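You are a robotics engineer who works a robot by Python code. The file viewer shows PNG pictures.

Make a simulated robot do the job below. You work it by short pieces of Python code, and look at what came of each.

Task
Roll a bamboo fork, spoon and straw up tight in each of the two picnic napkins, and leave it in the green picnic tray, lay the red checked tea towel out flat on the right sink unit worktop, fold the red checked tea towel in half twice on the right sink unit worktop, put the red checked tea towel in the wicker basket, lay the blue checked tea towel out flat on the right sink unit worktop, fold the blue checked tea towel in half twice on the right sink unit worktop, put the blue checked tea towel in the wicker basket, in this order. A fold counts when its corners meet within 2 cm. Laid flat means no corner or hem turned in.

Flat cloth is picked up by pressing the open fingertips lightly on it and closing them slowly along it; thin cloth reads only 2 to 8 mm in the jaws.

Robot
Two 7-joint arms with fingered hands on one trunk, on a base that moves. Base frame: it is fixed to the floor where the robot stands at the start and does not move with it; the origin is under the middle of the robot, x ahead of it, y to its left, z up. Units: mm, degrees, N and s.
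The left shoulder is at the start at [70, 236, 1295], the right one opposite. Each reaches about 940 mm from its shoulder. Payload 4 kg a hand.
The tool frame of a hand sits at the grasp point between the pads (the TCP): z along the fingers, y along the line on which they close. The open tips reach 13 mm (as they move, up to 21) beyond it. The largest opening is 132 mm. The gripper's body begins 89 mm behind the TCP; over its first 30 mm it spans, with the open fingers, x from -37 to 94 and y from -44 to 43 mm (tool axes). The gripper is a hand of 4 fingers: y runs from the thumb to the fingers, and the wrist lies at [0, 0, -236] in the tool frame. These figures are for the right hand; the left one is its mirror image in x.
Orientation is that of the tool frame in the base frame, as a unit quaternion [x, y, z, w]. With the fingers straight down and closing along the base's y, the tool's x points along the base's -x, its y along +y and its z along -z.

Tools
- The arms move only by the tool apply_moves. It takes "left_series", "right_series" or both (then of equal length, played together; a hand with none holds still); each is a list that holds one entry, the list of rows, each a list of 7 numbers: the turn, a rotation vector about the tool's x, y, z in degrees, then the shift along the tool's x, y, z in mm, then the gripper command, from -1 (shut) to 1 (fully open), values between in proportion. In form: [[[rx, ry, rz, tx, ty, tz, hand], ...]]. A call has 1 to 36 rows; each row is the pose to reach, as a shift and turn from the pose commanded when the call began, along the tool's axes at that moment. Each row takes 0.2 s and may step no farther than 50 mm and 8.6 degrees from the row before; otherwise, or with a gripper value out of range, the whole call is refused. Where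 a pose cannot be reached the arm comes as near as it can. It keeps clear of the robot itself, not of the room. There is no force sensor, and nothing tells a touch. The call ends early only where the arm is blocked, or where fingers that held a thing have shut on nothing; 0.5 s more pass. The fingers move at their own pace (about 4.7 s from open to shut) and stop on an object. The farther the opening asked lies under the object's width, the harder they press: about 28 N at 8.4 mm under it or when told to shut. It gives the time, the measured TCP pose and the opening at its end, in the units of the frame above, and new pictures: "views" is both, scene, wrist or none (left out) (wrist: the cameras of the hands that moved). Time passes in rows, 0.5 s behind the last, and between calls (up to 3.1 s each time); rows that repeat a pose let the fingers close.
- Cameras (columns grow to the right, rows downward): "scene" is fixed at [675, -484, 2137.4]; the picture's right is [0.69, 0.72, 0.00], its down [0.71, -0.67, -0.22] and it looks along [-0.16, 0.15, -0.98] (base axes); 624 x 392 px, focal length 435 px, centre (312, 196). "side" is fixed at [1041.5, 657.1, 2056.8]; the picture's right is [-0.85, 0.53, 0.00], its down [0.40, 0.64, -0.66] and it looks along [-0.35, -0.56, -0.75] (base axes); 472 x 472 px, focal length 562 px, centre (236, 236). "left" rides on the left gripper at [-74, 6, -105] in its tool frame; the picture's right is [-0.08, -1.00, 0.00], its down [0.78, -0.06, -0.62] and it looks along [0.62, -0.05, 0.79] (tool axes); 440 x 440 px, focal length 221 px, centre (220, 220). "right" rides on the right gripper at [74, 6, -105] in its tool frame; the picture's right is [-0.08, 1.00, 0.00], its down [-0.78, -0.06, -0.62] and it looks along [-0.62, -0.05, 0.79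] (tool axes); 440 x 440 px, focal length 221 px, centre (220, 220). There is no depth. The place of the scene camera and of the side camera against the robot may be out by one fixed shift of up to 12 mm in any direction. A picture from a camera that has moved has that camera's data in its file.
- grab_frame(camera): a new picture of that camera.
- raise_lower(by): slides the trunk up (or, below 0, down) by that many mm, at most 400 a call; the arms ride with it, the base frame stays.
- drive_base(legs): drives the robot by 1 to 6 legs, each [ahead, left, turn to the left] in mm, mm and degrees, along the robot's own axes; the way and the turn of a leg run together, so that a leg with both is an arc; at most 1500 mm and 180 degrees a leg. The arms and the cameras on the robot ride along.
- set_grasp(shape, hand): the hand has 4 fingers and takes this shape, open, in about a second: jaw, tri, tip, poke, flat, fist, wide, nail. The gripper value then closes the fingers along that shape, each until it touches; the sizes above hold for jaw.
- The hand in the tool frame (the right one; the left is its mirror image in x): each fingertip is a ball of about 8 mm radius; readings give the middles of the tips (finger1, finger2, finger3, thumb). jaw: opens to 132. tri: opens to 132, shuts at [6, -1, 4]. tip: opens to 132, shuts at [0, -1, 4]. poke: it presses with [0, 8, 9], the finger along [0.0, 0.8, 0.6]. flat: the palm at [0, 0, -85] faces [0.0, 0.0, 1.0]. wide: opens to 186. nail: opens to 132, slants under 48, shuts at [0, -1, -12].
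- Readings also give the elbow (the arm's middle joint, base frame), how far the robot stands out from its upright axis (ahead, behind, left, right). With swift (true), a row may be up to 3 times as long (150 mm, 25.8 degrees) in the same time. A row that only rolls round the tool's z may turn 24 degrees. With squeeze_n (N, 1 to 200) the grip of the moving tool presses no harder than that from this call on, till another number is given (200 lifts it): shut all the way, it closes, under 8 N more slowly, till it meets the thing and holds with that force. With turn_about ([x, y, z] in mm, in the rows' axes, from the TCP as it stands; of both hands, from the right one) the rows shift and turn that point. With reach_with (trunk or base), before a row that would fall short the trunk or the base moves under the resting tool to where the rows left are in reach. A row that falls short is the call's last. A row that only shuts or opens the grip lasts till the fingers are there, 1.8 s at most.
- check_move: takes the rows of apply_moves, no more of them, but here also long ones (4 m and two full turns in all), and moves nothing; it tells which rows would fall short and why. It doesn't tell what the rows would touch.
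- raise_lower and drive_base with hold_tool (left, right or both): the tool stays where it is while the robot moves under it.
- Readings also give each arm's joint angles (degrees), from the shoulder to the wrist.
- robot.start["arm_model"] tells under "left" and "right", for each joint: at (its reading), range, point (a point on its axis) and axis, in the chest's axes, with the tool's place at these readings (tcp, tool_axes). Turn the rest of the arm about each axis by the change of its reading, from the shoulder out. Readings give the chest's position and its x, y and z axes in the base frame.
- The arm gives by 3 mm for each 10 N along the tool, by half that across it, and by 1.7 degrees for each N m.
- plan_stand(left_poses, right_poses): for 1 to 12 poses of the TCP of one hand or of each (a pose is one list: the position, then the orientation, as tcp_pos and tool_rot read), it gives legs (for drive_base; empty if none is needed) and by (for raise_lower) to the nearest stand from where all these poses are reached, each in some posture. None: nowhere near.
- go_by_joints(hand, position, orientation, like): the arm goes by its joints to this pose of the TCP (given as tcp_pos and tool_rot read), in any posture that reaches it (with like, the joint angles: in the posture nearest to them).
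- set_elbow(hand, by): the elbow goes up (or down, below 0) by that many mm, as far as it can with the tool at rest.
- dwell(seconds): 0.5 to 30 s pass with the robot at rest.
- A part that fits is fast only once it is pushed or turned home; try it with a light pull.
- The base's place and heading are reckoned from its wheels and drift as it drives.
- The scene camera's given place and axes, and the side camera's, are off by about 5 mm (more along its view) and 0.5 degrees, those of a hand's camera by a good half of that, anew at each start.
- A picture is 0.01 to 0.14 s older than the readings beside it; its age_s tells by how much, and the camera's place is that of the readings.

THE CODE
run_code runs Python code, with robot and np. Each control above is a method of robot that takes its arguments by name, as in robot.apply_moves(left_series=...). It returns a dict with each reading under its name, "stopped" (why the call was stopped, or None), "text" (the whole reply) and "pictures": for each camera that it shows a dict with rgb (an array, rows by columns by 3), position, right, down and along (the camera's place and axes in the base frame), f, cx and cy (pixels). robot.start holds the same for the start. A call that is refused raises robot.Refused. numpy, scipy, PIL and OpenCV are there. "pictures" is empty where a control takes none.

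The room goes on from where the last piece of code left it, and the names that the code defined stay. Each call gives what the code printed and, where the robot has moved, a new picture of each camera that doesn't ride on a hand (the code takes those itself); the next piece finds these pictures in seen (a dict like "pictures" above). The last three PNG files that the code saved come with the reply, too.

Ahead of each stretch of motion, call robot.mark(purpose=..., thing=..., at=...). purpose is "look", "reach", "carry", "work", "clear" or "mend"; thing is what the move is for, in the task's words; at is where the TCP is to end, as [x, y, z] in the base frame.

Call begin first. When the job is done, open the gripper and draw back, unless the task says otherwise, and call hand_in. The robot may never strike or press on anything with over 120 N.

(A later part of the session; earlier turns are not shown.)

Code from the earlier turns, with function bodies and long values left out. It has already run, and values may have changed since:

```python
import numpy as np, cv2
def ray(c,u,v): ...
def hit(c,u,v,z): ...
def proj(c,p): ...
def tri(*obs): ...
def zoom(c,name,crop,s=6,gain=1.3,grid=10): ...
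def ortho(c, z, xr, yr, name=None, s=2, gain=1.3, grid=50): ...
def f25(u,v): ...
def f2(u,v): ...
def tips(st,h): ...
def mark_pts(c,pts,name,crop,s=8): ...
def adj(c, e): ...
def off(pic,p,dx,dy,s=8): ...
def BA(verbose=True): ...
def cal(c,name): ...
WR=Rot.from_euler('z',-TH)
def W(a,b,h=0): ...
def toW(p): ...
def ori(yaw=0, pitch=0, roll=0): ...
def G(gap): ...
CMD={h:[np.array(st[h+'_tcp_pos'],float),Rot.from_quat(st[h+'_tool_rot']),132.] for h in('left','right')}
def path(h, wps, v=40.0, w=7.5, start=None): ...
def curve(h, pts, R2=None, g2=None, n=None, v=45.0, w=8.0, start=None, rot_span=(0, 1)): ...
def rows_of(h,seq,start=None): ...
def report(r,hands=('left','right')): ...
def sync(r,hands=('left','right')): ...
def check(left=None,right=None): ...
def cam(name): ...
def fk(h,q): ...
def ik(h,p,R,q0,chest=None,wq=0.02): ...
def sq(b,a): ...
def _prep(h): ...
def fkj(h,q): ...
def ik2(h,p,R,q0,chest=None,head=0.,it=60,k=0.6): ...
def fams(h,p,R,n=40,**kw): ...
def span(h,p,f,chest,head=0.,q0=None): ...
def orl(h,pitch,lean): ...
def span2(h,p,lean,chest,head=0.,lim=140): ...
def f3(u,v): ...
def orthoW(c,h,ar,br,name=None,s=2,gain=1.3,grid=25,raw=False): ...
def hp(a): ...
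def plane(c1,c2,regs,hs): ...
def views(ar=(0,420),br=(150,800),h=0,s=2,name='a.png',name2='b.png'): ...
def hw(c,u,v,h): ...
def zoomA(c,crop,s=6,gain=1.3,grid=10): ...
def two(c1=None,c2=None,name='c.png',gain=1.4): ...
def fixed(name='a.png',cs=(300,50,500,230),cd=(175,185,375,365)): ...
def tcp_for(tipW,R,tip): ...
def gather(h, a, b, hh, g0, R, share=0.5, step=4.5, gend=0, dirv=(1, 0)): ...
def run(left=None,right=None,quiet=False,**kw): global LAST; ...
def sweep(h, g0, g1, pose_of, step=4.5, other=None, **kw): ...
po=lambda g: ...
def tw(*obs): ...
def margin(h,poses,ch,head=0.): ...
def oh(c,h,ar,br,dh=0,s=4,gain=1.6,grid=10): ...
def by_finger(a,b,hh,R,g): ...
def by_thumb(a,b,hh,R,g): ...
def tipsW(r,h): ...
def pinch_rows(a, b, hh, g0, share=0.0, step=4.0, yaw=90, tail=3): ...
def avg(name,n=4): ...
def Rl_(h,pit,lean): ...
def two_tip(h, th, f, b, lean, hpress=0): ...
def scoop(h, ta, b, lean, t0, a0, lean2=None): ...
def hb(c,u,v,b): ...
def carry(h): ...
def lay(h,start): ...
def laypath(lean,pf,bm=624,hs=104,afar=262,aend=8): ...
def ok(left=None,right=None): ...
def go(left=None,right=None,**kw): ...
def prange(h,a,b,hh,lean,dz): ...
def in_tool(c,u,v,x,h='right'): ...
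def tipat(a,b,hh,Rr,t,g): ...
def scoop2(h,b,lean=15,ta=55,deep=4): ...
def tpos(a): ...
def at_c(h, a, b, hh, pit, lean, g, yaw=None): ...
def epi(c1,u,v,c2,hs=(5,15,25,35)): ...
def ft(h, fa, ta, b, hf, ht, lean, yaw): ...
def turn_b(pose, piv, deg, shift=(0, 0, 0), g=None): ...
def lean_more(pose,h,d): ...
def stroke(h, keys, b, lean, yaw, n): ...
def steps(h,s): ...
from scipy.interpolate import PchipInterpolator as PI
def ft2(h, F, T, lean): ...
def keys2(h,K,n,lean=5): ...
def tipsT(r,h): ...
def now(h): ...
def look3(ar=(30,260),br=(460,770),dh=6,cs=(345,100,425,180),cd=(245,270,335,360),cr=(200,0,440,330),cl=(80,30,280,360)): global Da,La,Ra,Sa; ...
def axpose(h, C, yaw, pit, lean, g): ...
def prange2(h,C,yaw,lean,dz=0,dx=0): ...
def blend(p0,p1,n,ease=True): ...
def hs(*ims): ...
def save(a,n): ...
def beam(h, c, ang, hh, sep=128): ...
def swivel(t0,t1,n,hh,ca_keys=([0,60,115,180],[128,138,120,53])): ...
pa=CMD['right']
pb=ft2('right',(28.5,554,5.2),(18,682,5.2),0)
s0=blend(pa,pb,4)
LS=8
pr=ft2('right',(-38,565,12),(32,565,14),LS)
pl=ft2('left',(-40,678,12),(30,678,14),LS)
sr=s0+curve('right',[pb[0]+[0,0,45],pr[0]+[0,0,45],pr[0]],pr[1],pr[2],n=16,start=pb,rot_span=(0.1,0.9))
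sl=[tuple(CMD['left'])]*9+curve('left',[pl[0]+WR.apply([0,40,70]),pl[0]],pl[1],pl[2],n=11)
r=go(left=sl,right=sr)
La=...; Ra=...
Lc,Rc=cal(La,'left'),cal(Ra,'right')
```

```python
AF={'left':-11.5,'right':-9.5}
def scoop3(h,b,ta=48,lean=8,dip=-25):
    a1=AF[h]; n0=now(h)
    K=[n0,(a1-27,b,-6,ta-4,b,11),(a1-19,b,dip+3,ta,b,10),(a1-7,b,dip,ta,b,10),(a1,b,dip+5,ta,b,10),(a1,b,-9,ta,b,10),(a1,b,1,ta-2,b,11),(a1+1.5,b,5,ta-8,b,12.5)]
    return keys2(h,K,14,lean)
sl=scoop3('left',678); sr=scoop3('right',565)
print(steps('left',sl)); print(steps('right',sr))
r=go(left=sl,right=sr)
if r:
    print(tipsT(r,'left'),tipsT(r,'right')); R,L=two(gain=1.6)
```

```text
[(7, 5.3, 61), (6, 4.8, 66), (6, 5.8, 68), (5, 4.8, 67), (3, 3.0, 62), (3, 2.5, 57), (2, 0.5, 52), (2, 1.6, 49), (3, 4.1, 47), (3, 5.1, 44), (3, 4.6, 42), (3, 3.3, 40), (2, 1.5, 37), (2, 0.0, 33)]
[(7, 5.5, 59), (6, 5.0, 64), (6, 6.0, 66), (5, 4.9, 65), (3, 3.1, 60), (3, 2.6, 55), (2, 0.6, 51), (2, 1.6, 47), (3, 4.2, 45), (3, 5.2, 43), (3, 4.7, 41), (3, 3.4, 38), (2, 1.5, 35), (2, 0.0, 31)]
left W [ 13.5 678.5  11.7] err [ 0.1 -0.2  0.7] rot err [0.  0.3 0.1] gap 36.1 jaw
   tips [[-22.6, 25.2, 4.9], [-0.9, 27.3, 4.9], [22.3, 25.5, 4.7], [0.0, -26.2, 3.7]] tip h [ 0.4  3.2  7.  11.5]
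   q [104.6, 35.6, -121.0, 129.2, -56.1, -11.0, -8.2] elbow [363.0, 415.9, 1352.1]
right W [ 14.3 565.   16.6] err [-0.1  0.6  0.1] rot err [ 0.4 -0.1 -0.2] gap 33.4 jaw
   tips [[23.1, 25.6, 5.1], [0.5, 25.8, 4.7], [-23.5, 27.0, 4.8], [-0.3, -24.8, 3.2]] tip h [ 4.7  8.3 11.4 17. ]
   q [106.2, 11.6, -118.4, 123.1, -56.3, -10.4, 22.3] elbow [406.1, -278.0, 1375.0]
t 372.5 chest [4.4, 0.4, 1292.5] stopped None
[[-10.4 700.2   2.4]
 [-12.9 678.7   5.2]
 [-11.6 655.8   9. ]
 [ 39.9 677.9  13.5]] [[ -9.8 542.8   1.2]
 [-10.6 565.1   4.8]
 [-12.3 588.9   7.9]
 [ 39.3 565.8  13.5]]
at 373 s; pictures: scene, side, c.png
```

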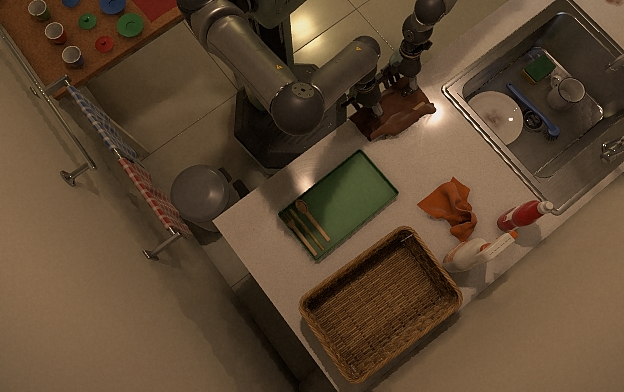

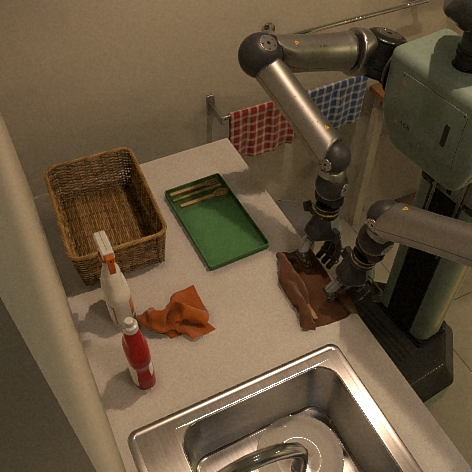

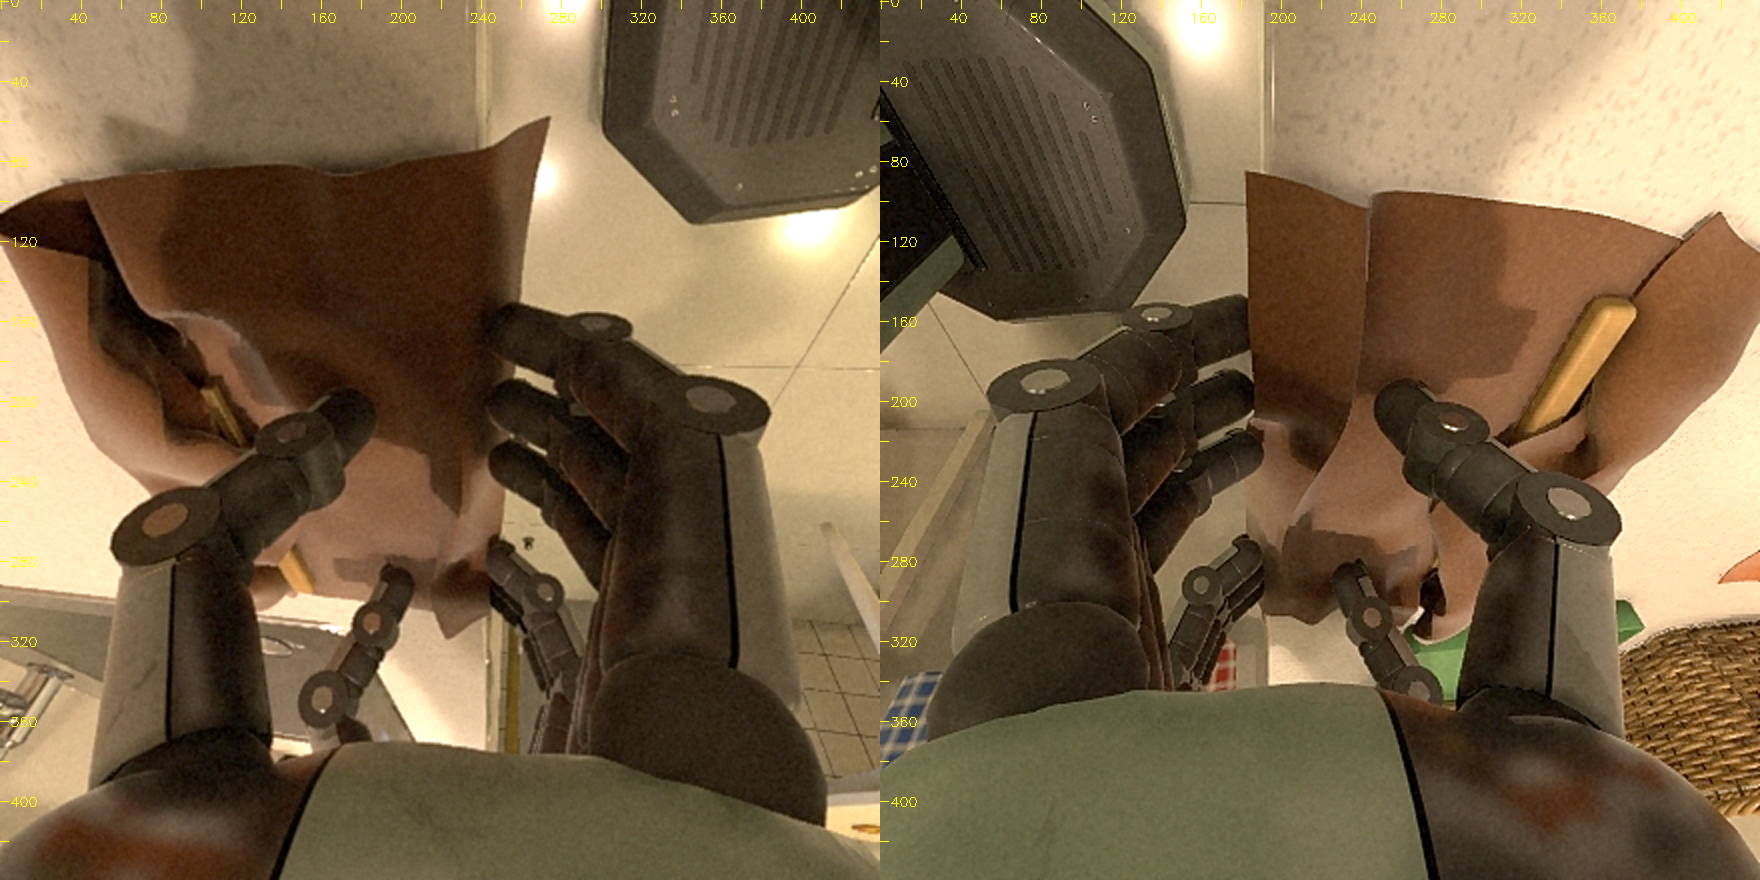

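```python
Ra,La,Sa,Da=avg('right'),avg('left'),avg('scene'),avg('side')
Sc,Dc,Lc,Rc=cal(Sa,'scene'),cal(Da,'side'),cal(La,'left'),cal(Ra,'right')
save(hs(zoomA(Ra,(190,40,290,340),4,2.2,10),zoomA(La,(160,70,270,340),4,2.2,10),zoomA(Da,(325,280,370,330),12,2.0,5)),'c.png')
print(tw((Lc,183,85),(Rc,243,308)),tw((Lc,243,103),(Rc,222,319)))
```

```text
(array([ -2., 740.,   4.]), [2.7, 2.7]) (array([ 21., 738.,  19.]), [2.9, 2.9])
at 377 s; pictures: c.png
```

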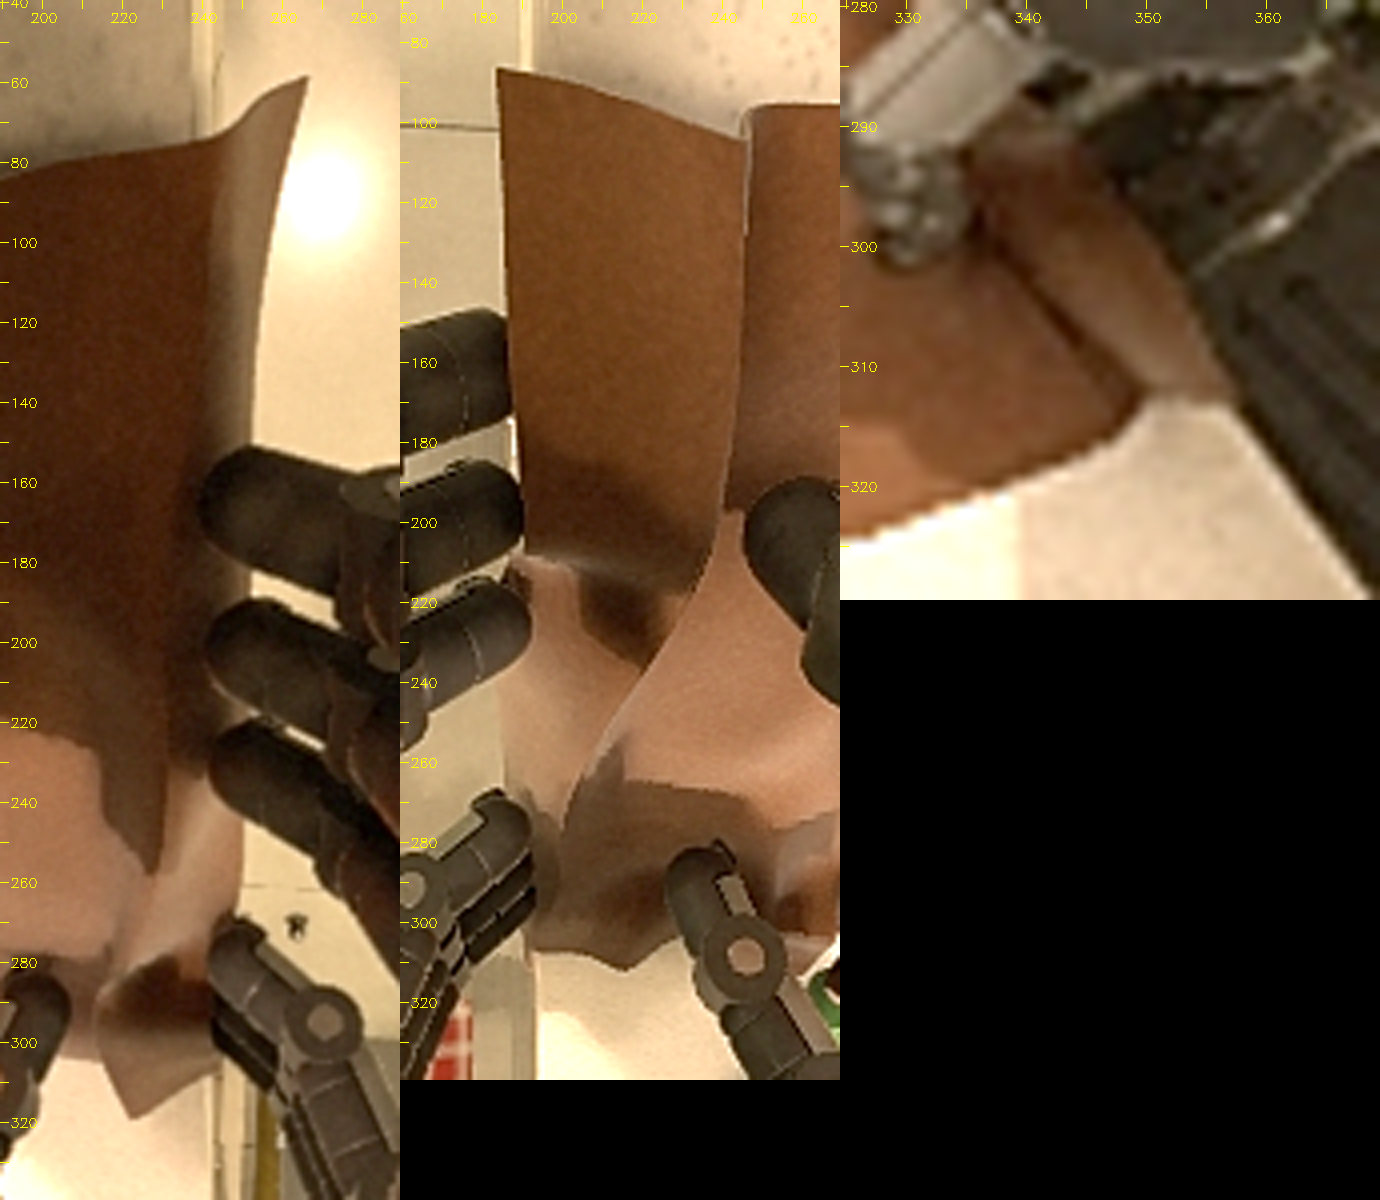

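```python
for h,b in(('right',565),('left',678)):
    for lean in(8,15,22):
        print(h,lean,[prange2(h,(0,b,0),0,lean,dz=dz,dx=dx)[0] for dz,dx in[(0,0),(-80,0),(80,0),(0,-80)]])
for lean in(8,15):
  for ta in(12,18):
    s=keys2('right',[now('right'),(-40,565,-4,ta,565,8),(-25,565,-18,ta,565,8),(-9.5,565,-16,ta,565,8)],12,(8,lean)); print('R',lean,ta,ok(right=s))
    s=keys2('left',[now('left'),(-40,678,-4,ta,678,8),(-25,678,-18,ta,678,8),(-11.5,678,-16,ta,678,8)],12,(8,lean)); print('L',lean,ta,ok(left=s))
```

```text
right 8 [-35, -40, -35, -45]
right 15 [-40, -35, -65, -50]
right 22 [-40, -25, -140, -75]
left 8 [-65, -15, -140, -145]
left 15 [-35, -15, -140, -145]
left 22 [-145, -15, -145, -145]
right hand would fall short: row 11, 12 (row 11: joint 2, 5 at its end (1 is at the shoulder); short by 3.0 mm and 5.0 degrees; another posture of the arm reaches the last pose; with reach_with the robot looks for a place from which the rows are in reach)
R 8 12 False
L 8 12 True
R 8 18 True
L 8 18 True
right hand would fall short: row 11, 12 (row 11: joint 2, 5 at its end (1 is at the shoulder); short by 2.0 mm and 3.0 degrees; another posture of the arm reaches the last pose; with reach_with the robot looks for a place from which the rows are in reach)
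R 15 12 False
L 15 12 True
R 15 18 True
L 15 18 True
at 377 s; pictures: scene, side
```

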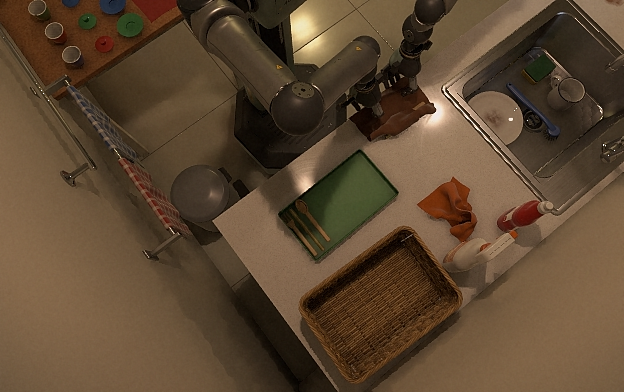

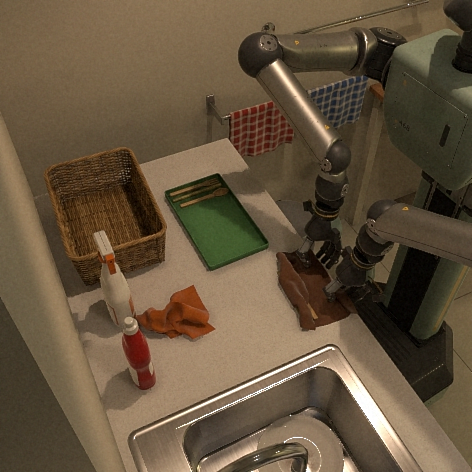

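```python
robot.mark(purpose='mend',thing='brown picnic napkin',at=[float(x) for x in W(-15,620,8)])
kl=[now('left'),(-24,678,3,36,678,26),(-38,678,0,23,678,28),(-44,678,-3,14,678,18),(-44,678,-5,11,678,7.5)]
kr=[now('right'),(-24,565,4,26,565,14),(-40,565,1,10,565,13),(-46,565,-2,8,565,7),(-42,565,-5,14,565,6.5)]
sl=keys2('left',kl,10,8); sr=keys2('right',kr,10,8)
print(steps('left',sl)); print(steps('right',sr))
r=go(left=sl,right=sr)
if r:
    print(tipsT(r,'left'),tipsT(r,'right')); Ra,La=avg('right'),avg('left'); two(Ra,La,gain=1.7)
```

```text
[(5, 7.3, 39), (5, 4.5, 44), (5, 1.6, 48), (6, 1.6, 49), (5, 1.5, 49), (4, 0.7, 48), (4, 2.8, 45), (3, 2.5, 42), (2, 2.7, 40), (2, 3.4, 38)]
[(6, 1.1, 32), (6, 1.0, 33), (7, 0.8, 33), (8, 1.1, 33), (5, 0.7, 33), (3, 1.6, 35), (2, 2.2, 37), (1, 0.3, 37), (2, 0.8, 38), (3, 1.0, 39)]
left W [-18.5 678.7   5.4] err [-0.1  0.   2. ] rot err [-0.   0.2  0.2] gap 39.6 jaw
   tips [[-24.3, 27.9, 5.3], [-0.1, 27.6, 5.3], [23.3, 27.9, 5.2], [0.0, -29.1, 2.7]] tip h [-8.8 -5.4 -2.1  8.8]
   q [102.4, 36.5, -122.2, 136.8, -56.5, -22.2, -4.0] elbow [362.2, 420.9, 1342.0]
right W [-16.4 564.8  10. ] err [-0.6  0.4  1.6] rot err [ 0.1  0.  -0.2] gap 38.7 jaw
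   tips [[22.8, 26.4, 5.1], [0.4, 27.0, 4.8], [-23.1, 27.1, 5.9], [-0.3, -29.1, 3.2]] tip h [-3.   0.2  2.3 12.4]
   q [105.5, 7.4, -118.9, 127.8, -58.1, -16.8, 30.1] elbow [409.0, -252.9, 1373.0]
t 379.3 chest [3.4, 1.1, 1294.1] stopped None
[[-4.390e+01  7.020e+02 -6.800e+00]
 [-4.440e+01  6.781e+02 -3.400e+00]
 [-4.550e+01  6.549e+02 -1.000e-01]
 [ 1.050e+01  6.782e+02  1.080e+01]] [[-40.7 542.8  -6.5]
 [-42.  565.   -3.3]
 [-42.6 588.4  -1.2]
 [ 12.8 565.6   8.9]]
at 379 s; pictures: scene, side, c.png
```

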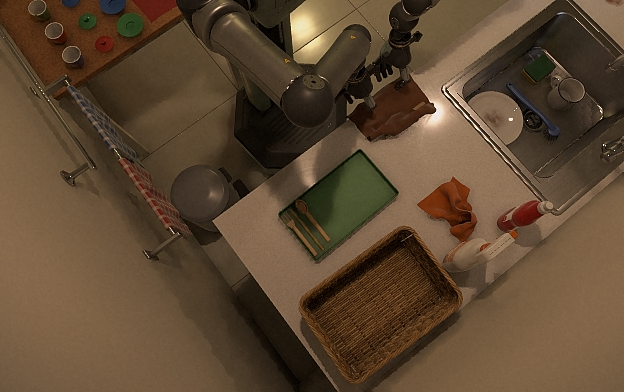

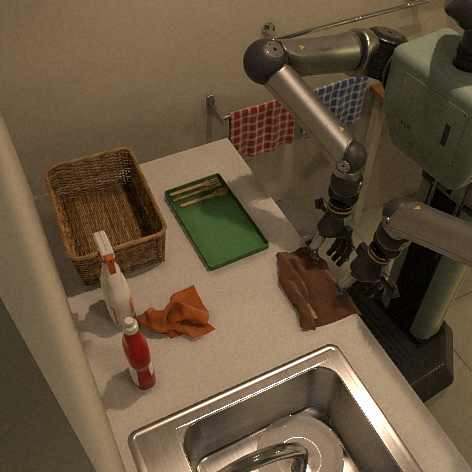

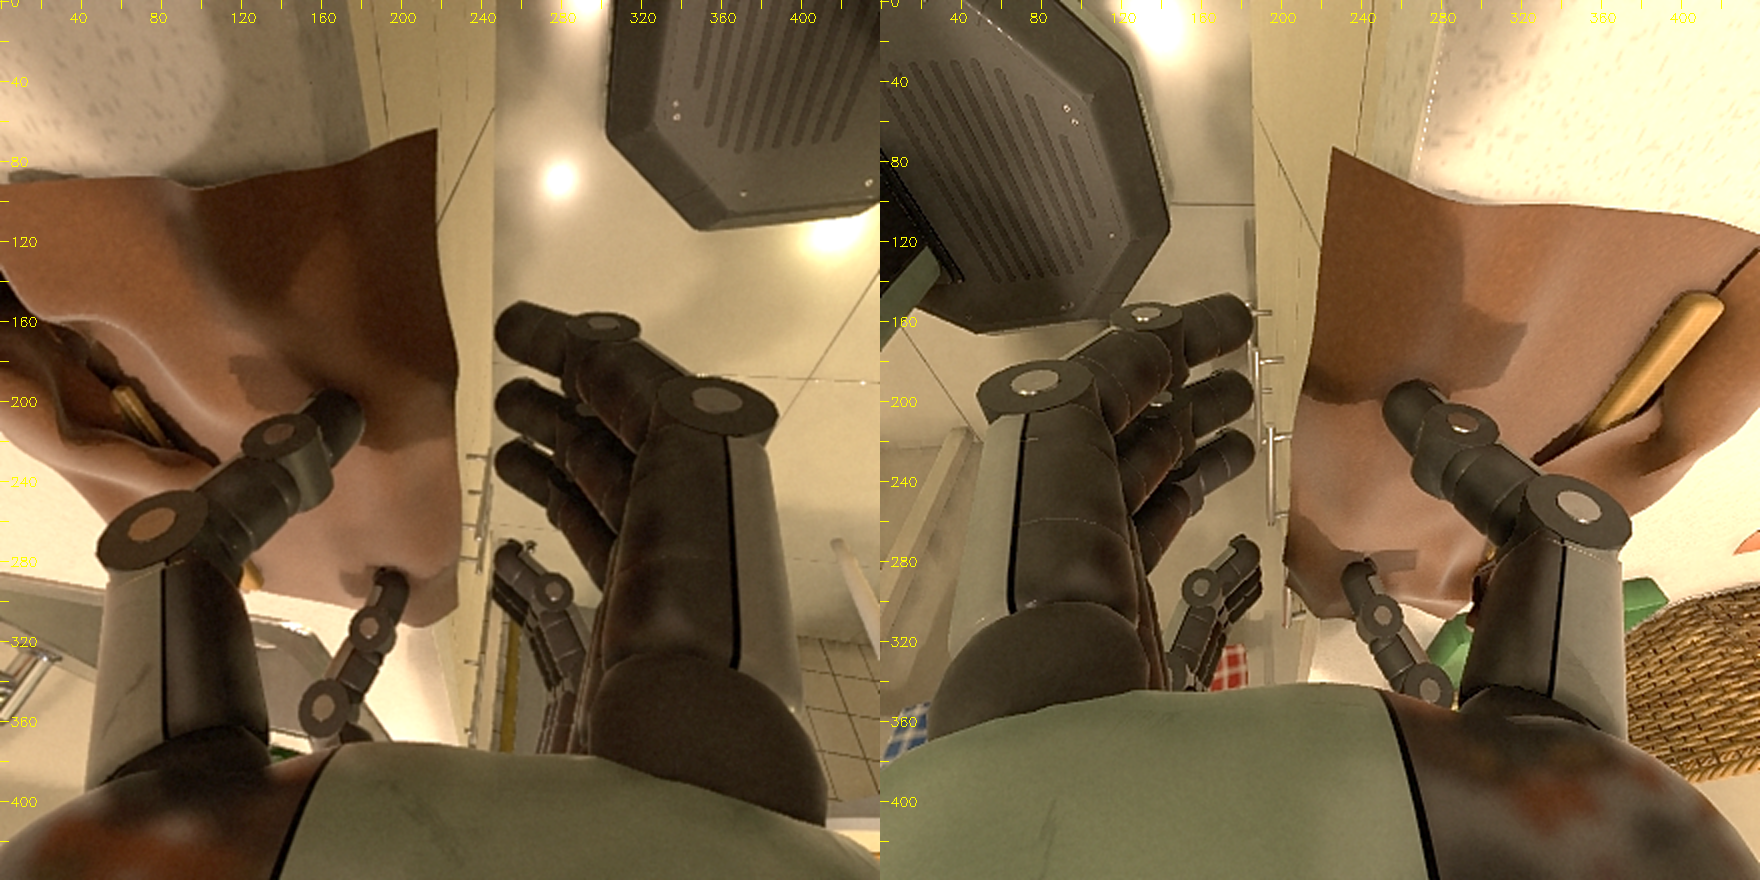

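```python
Lc,Rc=cal(La,'left'),cal(Ra,'right')
print([hw(Rc,u,v,3.5-5) for u,v in[(222,140),(228,190),(230,240)]],[hw(Lc,u,v,-2-5) for u,v in[(219,140),(211,195),(205,240)]])
kl=[now('left'),(-40,678,-17,11,678,7.5),(-29,678,-23,11,678,7.5),(-19,678,-20,11,678,7.5),(-13.5,678,-13,11,678,7.5),(-13,678,-2,13,678,8.5)]
kr=[now('right'),(-38,565,-17,14,565,6.5),(-27,565,-22,14,565,6.5),(-17.5,565,-19,14,565,6.5),(-11.5,565,-13,14,565,6.5),(-11,565,-2,15,565,7.5)]
sl=keys2('left',kl,11,(8,5)); sr=keys2('right',kr,11,(8,5))
print(steps('left',sl)); print(steps('right',sr))
r=go(left=sl,right=sr)
if r:
    print(tipsT(r,'left'),tipsT(r,'right')); R,L=two(gain=1.7)
```

```text
[array([-20.4, 528.5,  -1.5]), array([-21.7, 560.3,  -1.5]), array([-20.7, 608.8,  -1.5])] [array([-18.6, 713.6,  -7. ]), array([-21.1, 676.4,  -7. ]), array([-23.7, 630.4,  -7. ])]
[(3, 6.5, 39), (3, 5.5, 39), (3, 5.2, 37), (3, 5.7, 34), (2, 3.5, 30), (2, 2.4, 25), (2, 1.2, 21), (2, 0.6, 17), (2, 3.8, 13), (3, 7.3, 11), (4, 10.0, 10)]
[(3, 6.6, 40), (3, 5.3, 39), (2, 4.7, 37), (3, 5.1, 33), (2, 3.1, 29), (2, 1.8, 25), (2, 1.0, 21), (2, 0.3, 17), (2, 3.3, 14), (3, 6.9, 11), (4, 9.9, 10)]
left hand would fall short: row 8 (row 8: the arm would meet the other arm; short by 3.0 mm and 1.0 degrees; another posture of the arm reaches the last pose; with reach_with the robot looks for a place from which the rows are in reach)
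NOT RUN
at 379 s; pictures: scene, side
```

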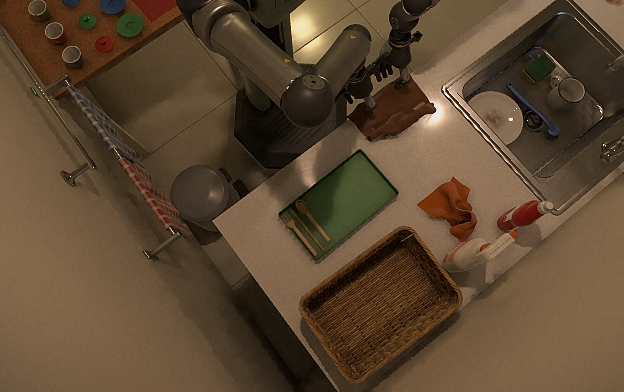

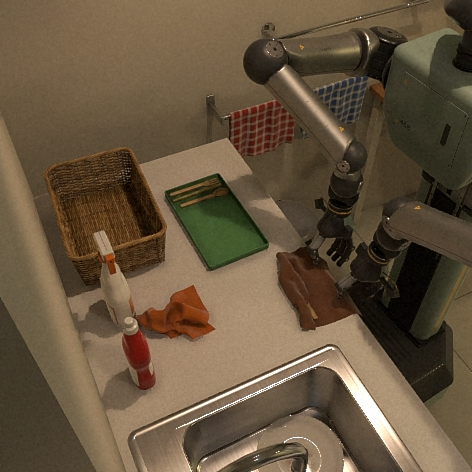

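```python
kl=[now('left'),(-40,678,-17,11,678,7.5),(-29,678,-23,11,678,7.5),(-19,678,-20,11,678,7.5),(-13.5,678,-13,12,678,7.5),(-13,678,-3,15,678,8.5)]
kr=[now('right'),(-38,565,-17,14,565,6.5),(-27,565,-22,14,565,6.5),(-17.5,565,-19,14,565,6.5),(-11.5,565,-13,14,565,6.5),(-11,565,-3,17,565,7.5)]
sl=keys2('left',kl,12,(8,9)); sr=keys2('right',kr,12,8)
print(steps('left',sl)); print(steps('right',sr))
r=go(left=sl,right=sr)
if r:
    print(tipsT(r,'left'),tipsT(r,'right')); R,L=two(gain=1.7)
```

```text
[(3, 6.0, 39), (3, 5.2, 39), (2, 4.6, 38), (3, 5.4, 35), (2, 4.0, 32), (2, 2.5, 27), (2, 1.7, 23), (2, 0.4, 20), (2, 1.8, 16), (2, 4.7, 14), (3, 6.6, 13), (3, 8.0, 12)]
[(3, 6.1, 40), (3, 5.1, 39), (2, 4.2, 38), (3, 4.8, 35), (2, 3.6, 31), (2, 2.1, 27), (2, 1.3, 23), (2, 0.7, 20), (2, 0.6, 16), (2, 3.7, 13), (3, 6.7, 12), (3, 8.6, 12)]
left hand would fall short: row 12 (row 12: the arm would meet the robot's body; short by 3.0 mm and 8.0 degrees; another posture of the arm reaches the last pose; with reach_with the robot looks for a place from which the rows are in reach)
NOT RUN
at 379 s; pictures: scene, side
```

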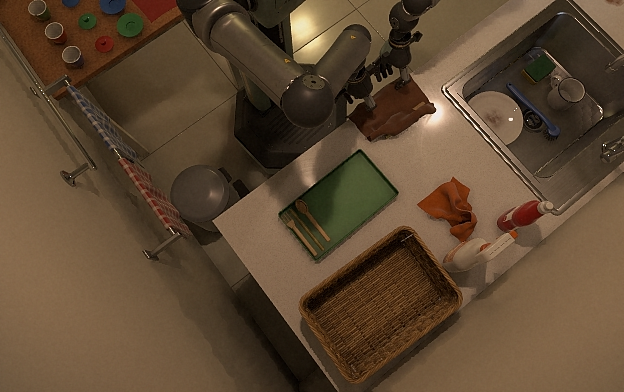

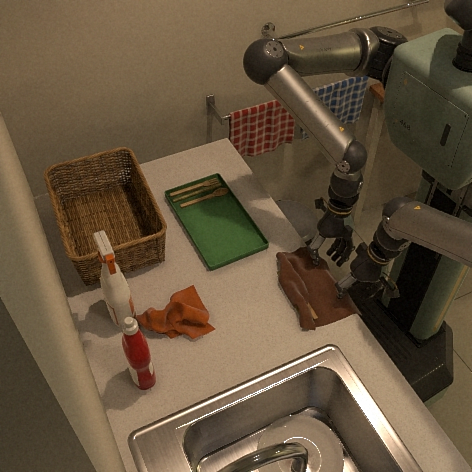

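```python
found=None
for d,ln in[(1.5,8),(1.5,7),(3,8),(3,7),(4,7),(5,7)]:
    kl=[now('left'),(-42,678,-17,11,678,7.5),(-31,678,-23+d,11,678,7.5),(-21,678,-20+d,11.5,678,7.5),(-14.5,678,-13+d,13,678,7.5),(-13,678,-3,15,678,8.5)]
    sl=keys2('left',kl,13,(8,ln)); sr=keys2('right',kr,13,8)
    o=ok(sl,sr); print(d,ln,o)
    if o: found=(sl,sr); break
if found:
    r=go(left=sl,right=sr)
    print(tipsT(r,'left'),tipsT(r,'right')); R,L=two(gain=1.7)
```

```text
1.5 8 True
left W [ -1.5 678.4   5.6] err [ 0.  -0.3  1. ] rot err [-0.   0.2 -0.1] gap 13.4 jaw
   tips [[-23.3, 11.4, 3.8], [-0.6, 12.3, 3.6], [22.5, 10.1, 4.9], [-0.2, -12.4, 0.3]] tip h [-5.  -2.1  0.5  9.6]
   q [98.5, 37.5, -120.3, 138.9, -58.5, -34.4, -4.3] elbow [361.0, 425.8, 1321.0]
right W [  0.8 564.6  10. ] err [0.2 0.3 0.4] rot err [ 0.3 -0.   0.1] gap 10.8 jaw
   tips [[22.5, 10.6, 3.9], [0.1, 9.8, 3.9], [-22.9, 10.9, 4.0], [-0.6, -9.0, 1.3]] tip h [-0.1  3.1  5.7 11.8]
   q [106.4, 3.0, -120.6, 129.1, -61.7, -24.9, 36.0] elbow [409.0, -227.0, 1376.1]
t 382.4 chest [4.9, 0.1, 1293.1] stopped None
[[-9.700e+00  7.009e+02 -3.000e+00]
 [-1.170e+01  6.784e+02 -1.000e-01]
 [-1.030e+01  6.554e+02  2.500e+00]
 [ 1.030e+01  6.785e+02  1.160e+01]] [[-6.900e+00  5.429e+02 -3.600e+00]
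 [-7.200e+00  5.651e+02 -4.000e-01]
 [-9.200e+00  5.879e+02  2.200e+00]
 [ 9.700e+00  5.654e+02  8.300e+00]]
at 383 s; pictures: scene, side, c.png
```

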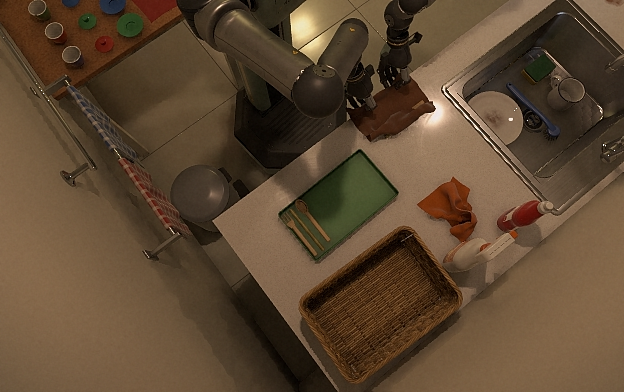

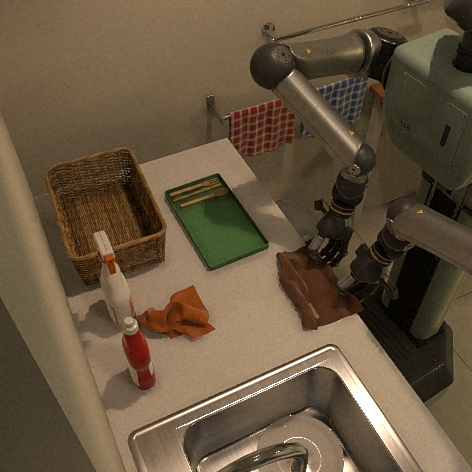

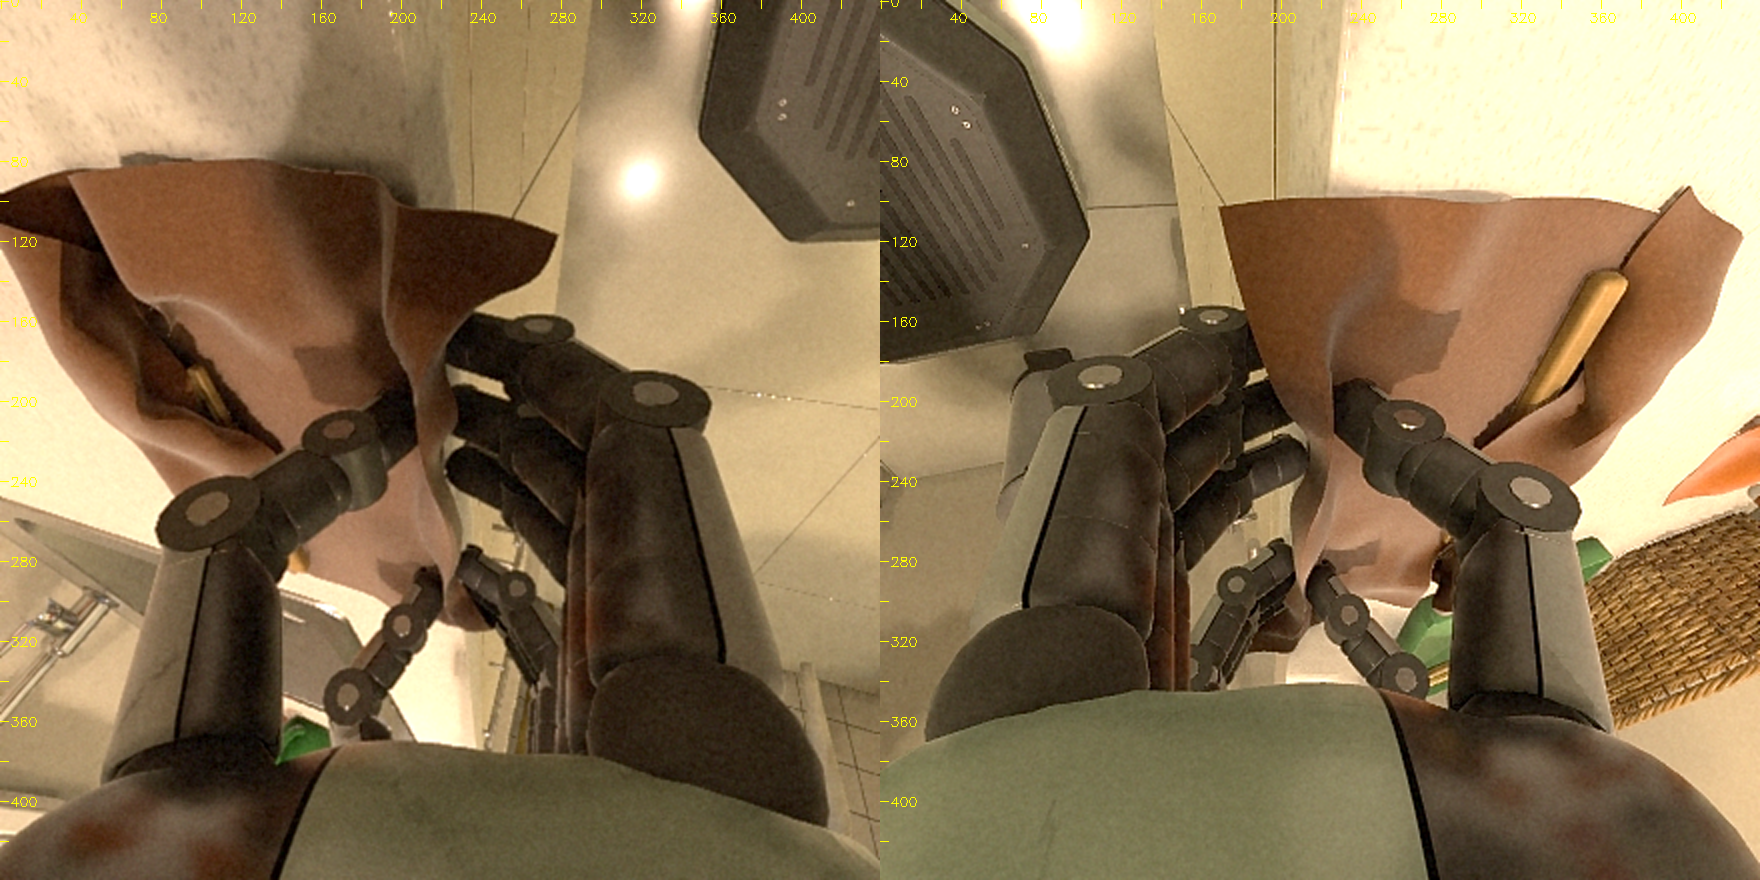

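```python
pl=axpose('left',(-1.5,678.4,7.5),0,-24,8,0); pr=axpose('right',(1,565,6.5),0,-24,8,0)
r=go(left=[pl]*3,right=[pr]*3,squeeze_n=10)
if r:
    robot.mark(purpose='work',thing='brown picnic napkin',at=[float(x) for x in W(145,620,38)])
    sl=blend(pl,axpose('left',(10,678.4,40),0,-15,7,0),4); sr=blend(pr,axpose('right',(10,565,38),0,-15,7,0),4)
    r=go(left=sl,right=sr)
    print(tipsT(r,'left'),tipsT(r,'right')); R,L=two(gain=1.7); S,D=fixed(cs=(330,60,480,210), cd=(240,220,390,370))
```

```text
left W [ -4.8 679.9   9.8] err [-0.6  0.9  0.6] rot err [-0.1  0.2  0.1] gap 5.1 jaw
   tips [[-22.2, 6.9, 3.2], [0.2, 10.5, 5.2], [23.5, 5.2, 3.9], [0.6, -9.2, 2.9]] tip h [ 1.2  0.9  7.2 11. ]
   q [98.2, 37.1, -121.0, 141.2, -59.3, -39.7, -2.4] elbow [362.0, 424.0, 1319.1]
right W [ -1.9 565.4  13.9] err [-0.1  1.   0.2] rot err [-0.2  0.1  0.2] gap 6.8 jaw
   tips [[23.4, 9.4, 4.1], [-0.7, 9.5, 4.0], [-23.0, 9.5, 3.5], [0.1, -9.2, 1.9]] tip h [ 3.4  6.5  9.8 15.9]
   q [106.9, -1.6, -121.1, 130.9, -65.9, -29.3, 43.5] elbow [405.9, -199.1, 1378.0]
t 384.3 chest [3.7, 1.2, 1293.1] stopped None
left W [  8.1 679.4  42.7] err [0.2 0.5 0.6] rot err [ 0.3 -0.  -0.2] gap 1.3 jaw
   tips [[-23.4, 3.7, 3.8], [0.2, 10.5, 5.2], [23.3, 3.6, 3.8], [-0.5, -7.7, 2.3]] tip h [35.3 35.  40.9 42.5]
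   q [104.8, 37.1, -115.7, 137.3, -63.1, -19.3, -1.0] elbow [357.8, 422.0, 1356.1]
right W [  7.8 565.6  45.6] err [-0.1  1.2  0. ] rot err [ 0.1  0.  -0.1] gap 1.3 jaw
   tips [[22.4, 4.7, 3.1], [-0.2, 9.8, 4.8], [-22.4, 3.7, 3.1], [0.3, -7.0, 1.4]] tip h [38.8 38.5 44.3 46.1]
   q [110.9, 7.1, -116.4, 128.6, -61.4, -14.2, 32.3] elbow [399.9, -250.1, 1405.0]
t 385.9 chest [4.2, 1.0, 1293.2] stopped None
[[ 6.200e+00  7.022e+02  3.730e+01]
 [-7.000e-01  6.786e+02  3.700e+01]
 [ 4.900e+00  6.558e+02  4.290e+01]
 [ 1.610e+01  6.797e+02  4.450e+01]] [[ 4.800e+00  5.438e+02  3.530e+01]
 [-5.000e-01  5.664e+02  3.500e+01]
 [ 4.300e+00  5.882e+02  4.080e+01]
 [ 1.490e+01  5.655e+02  4.260e+01]]
at 387 s; pictures: scene, side, c.png, a.png
```

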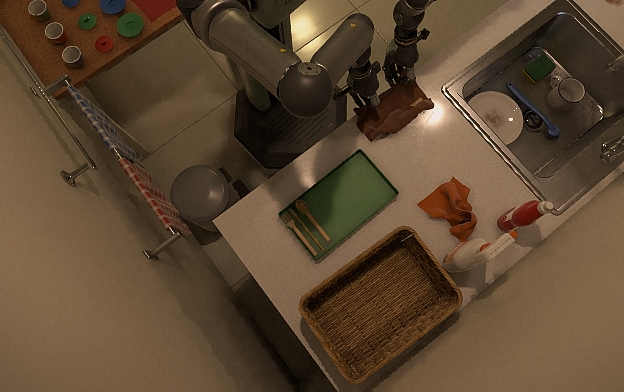

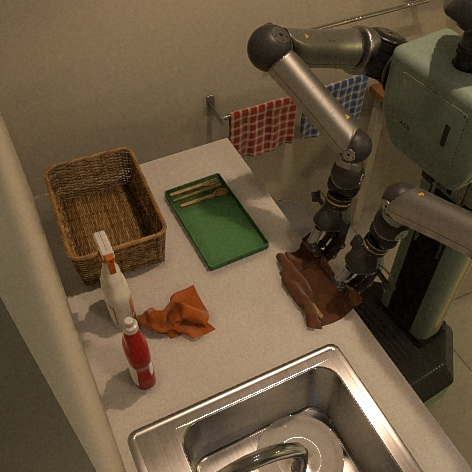

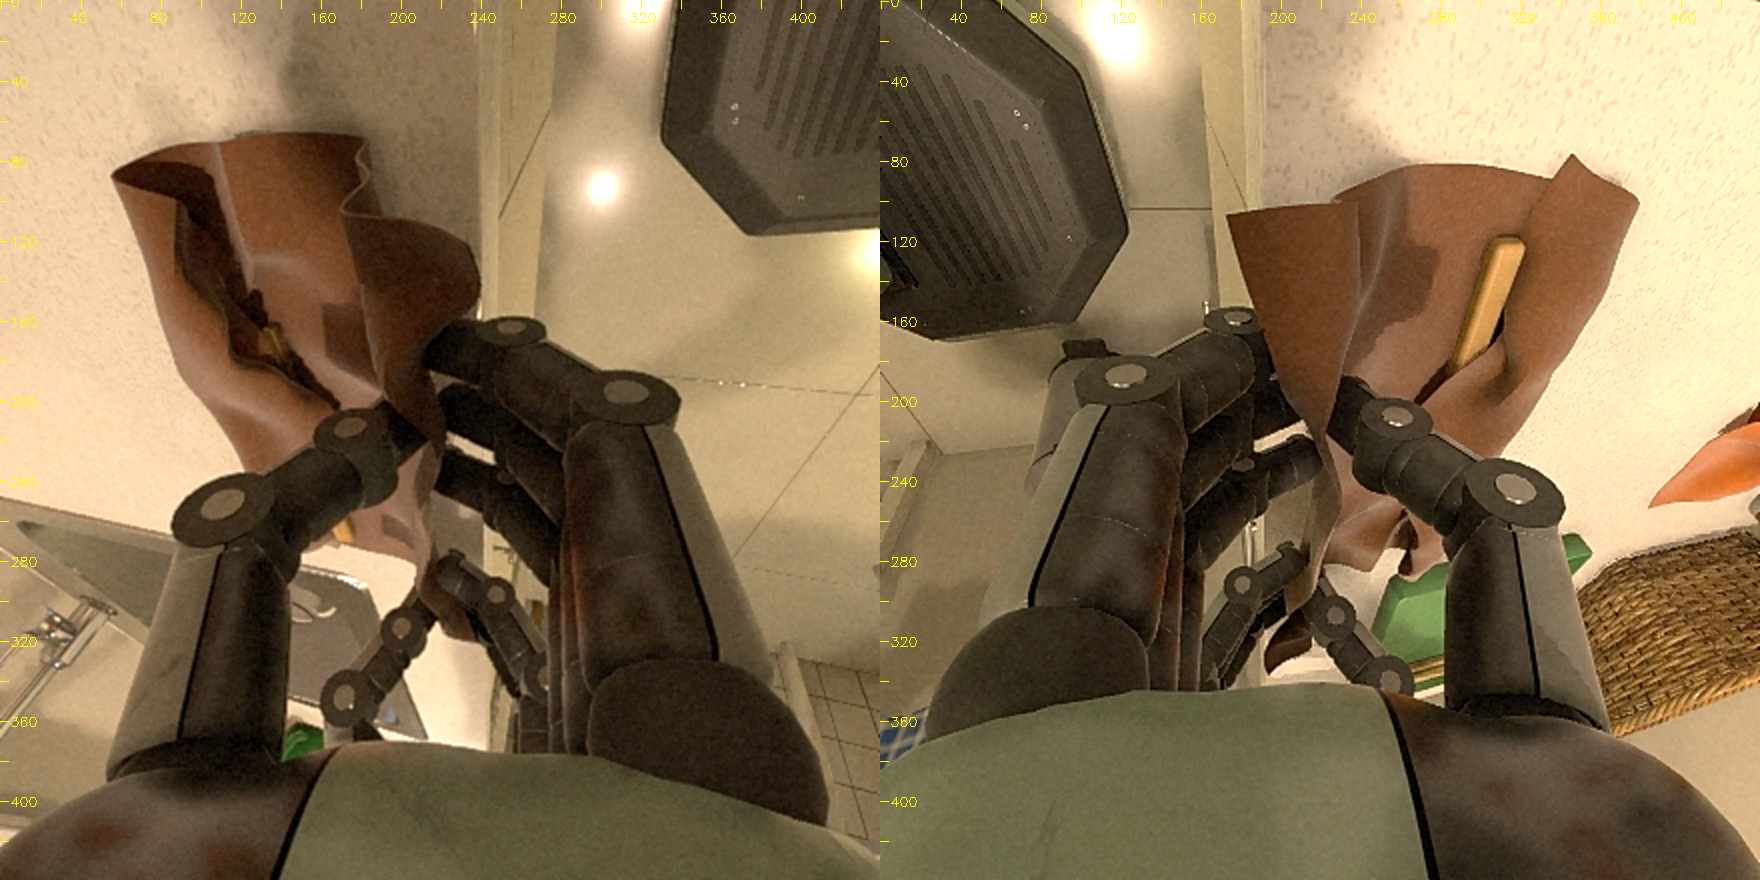

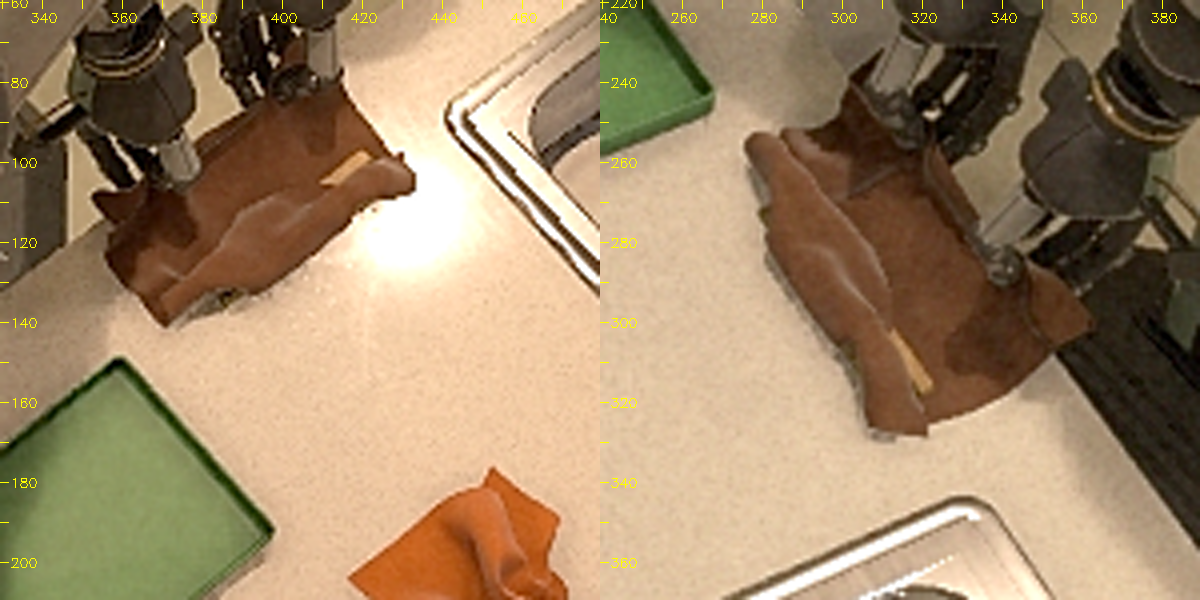

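```python
Ra,La,Sa,Da=avg('right'),avg('left'),avg('scene'),avg('side')
Sc,Dc,Lc,Rc=cal(Sa,'scene'),cal(Da,'side'),cal(La,'left'),cal(Ra,'right')
save(hs(orthoW(Sc,12,(-20,190),(470,770),s=3,grid=10,gain=1.8),orthoW(Dc,12,(-20,190),(470,770),s=3,grid=10,gain=1.6)),'b.png')
```

```text
at 392 s; pictures: b.png
```

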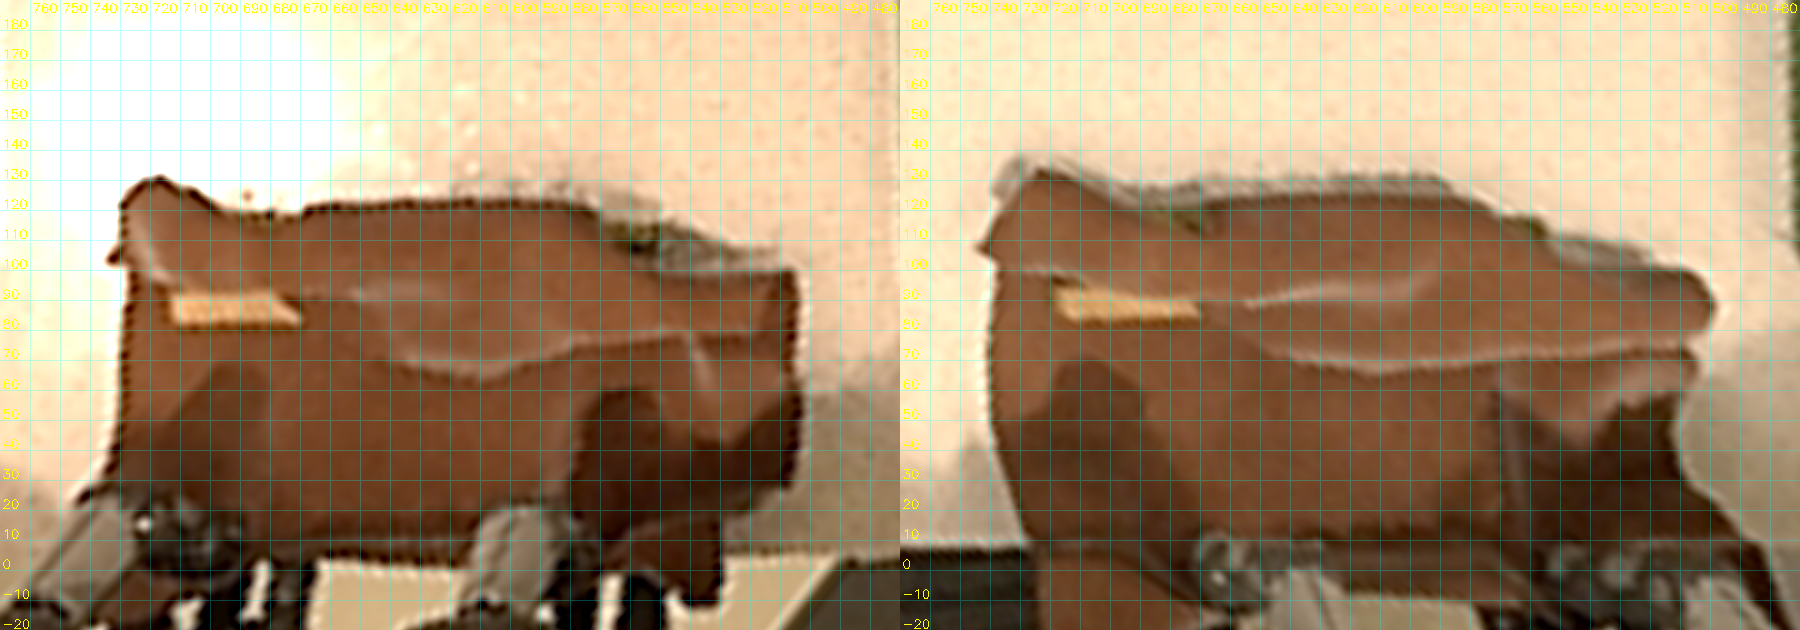

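```python
def arc2(h,K,n,lean,g=0,yaw=0):
    # K rows: (a,b,h,pitch) of the pinch centre
    K=np.array(K,float); d=np.r_[0,np.cumsum(np.linalg.norm(np.diff(K[:,:3],axis=0),axis=1))]; f=PI(d,K); out=[]
    for t in np.linspace(0,1,n+1)[1:]:
        e=0.6*t+0.4*(3*t*t-2*t**3); k=f(e*d[-1]); out.append(axpose(h,k[:3],yaw,k[3],lean,g))
    return out
sl=arc2('left',[(10,678.4,40,-15),(36,678,68,-8),(76,678,83,0),(120,678,72,10)],9,7)
sr=arc2('right',[(10,565,38,-15),(34,565.5,64,-8),(72,566,79,0),(115,566,69,10)],9,7)
r=go(left=sl,right=sr)
if r: R,L=two(gain=1.7); S,D=fixed(cs=(330,60,480,210), cd=(240,220,390,370))
```

```text
left W [119.5 678.5  74.7] err [-0.3 -0.1  0.1] rot err [ 0.   0.1 -0.2] gap 1.3 jaw
   tips [[-23.4, 3.7, 3.8], [0.5, 9.1, 5.1], [22.6, 4.9, 3.9], [-0.5, -7.7, 2.3]] tip h [68.8 71.4 74.5 71.1]
   q [106.2, 23.9, -114.4, 92.8, -69.7, 25.7, -26.3] elbow [390.2, 350.1, 1373.0]
right W [115.1 565.3  77. ] err [ 0.4 -0.2 -0.1] rot err [ 0.3  0.1 -0.2] gap 0.0 jaw
   tips [[22.8, 1.1, 3.3], [0.1, 9.7, 6.5], [-23.1, 0.8, 2.9], [-0.3, -5.5, 2.3]] tip h [71.2 72.3 77.  73.9]
   q [109.4, 13.1, -117.5, 93.7, -59.1, 27.3, -1.5] elbow [400.1, -287.0, 1395.0]
t 397.7 chest [6.0, 0.4, 1293.6] stopped None
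at 398 s; pictures: scene, side, c.png, a.png
```

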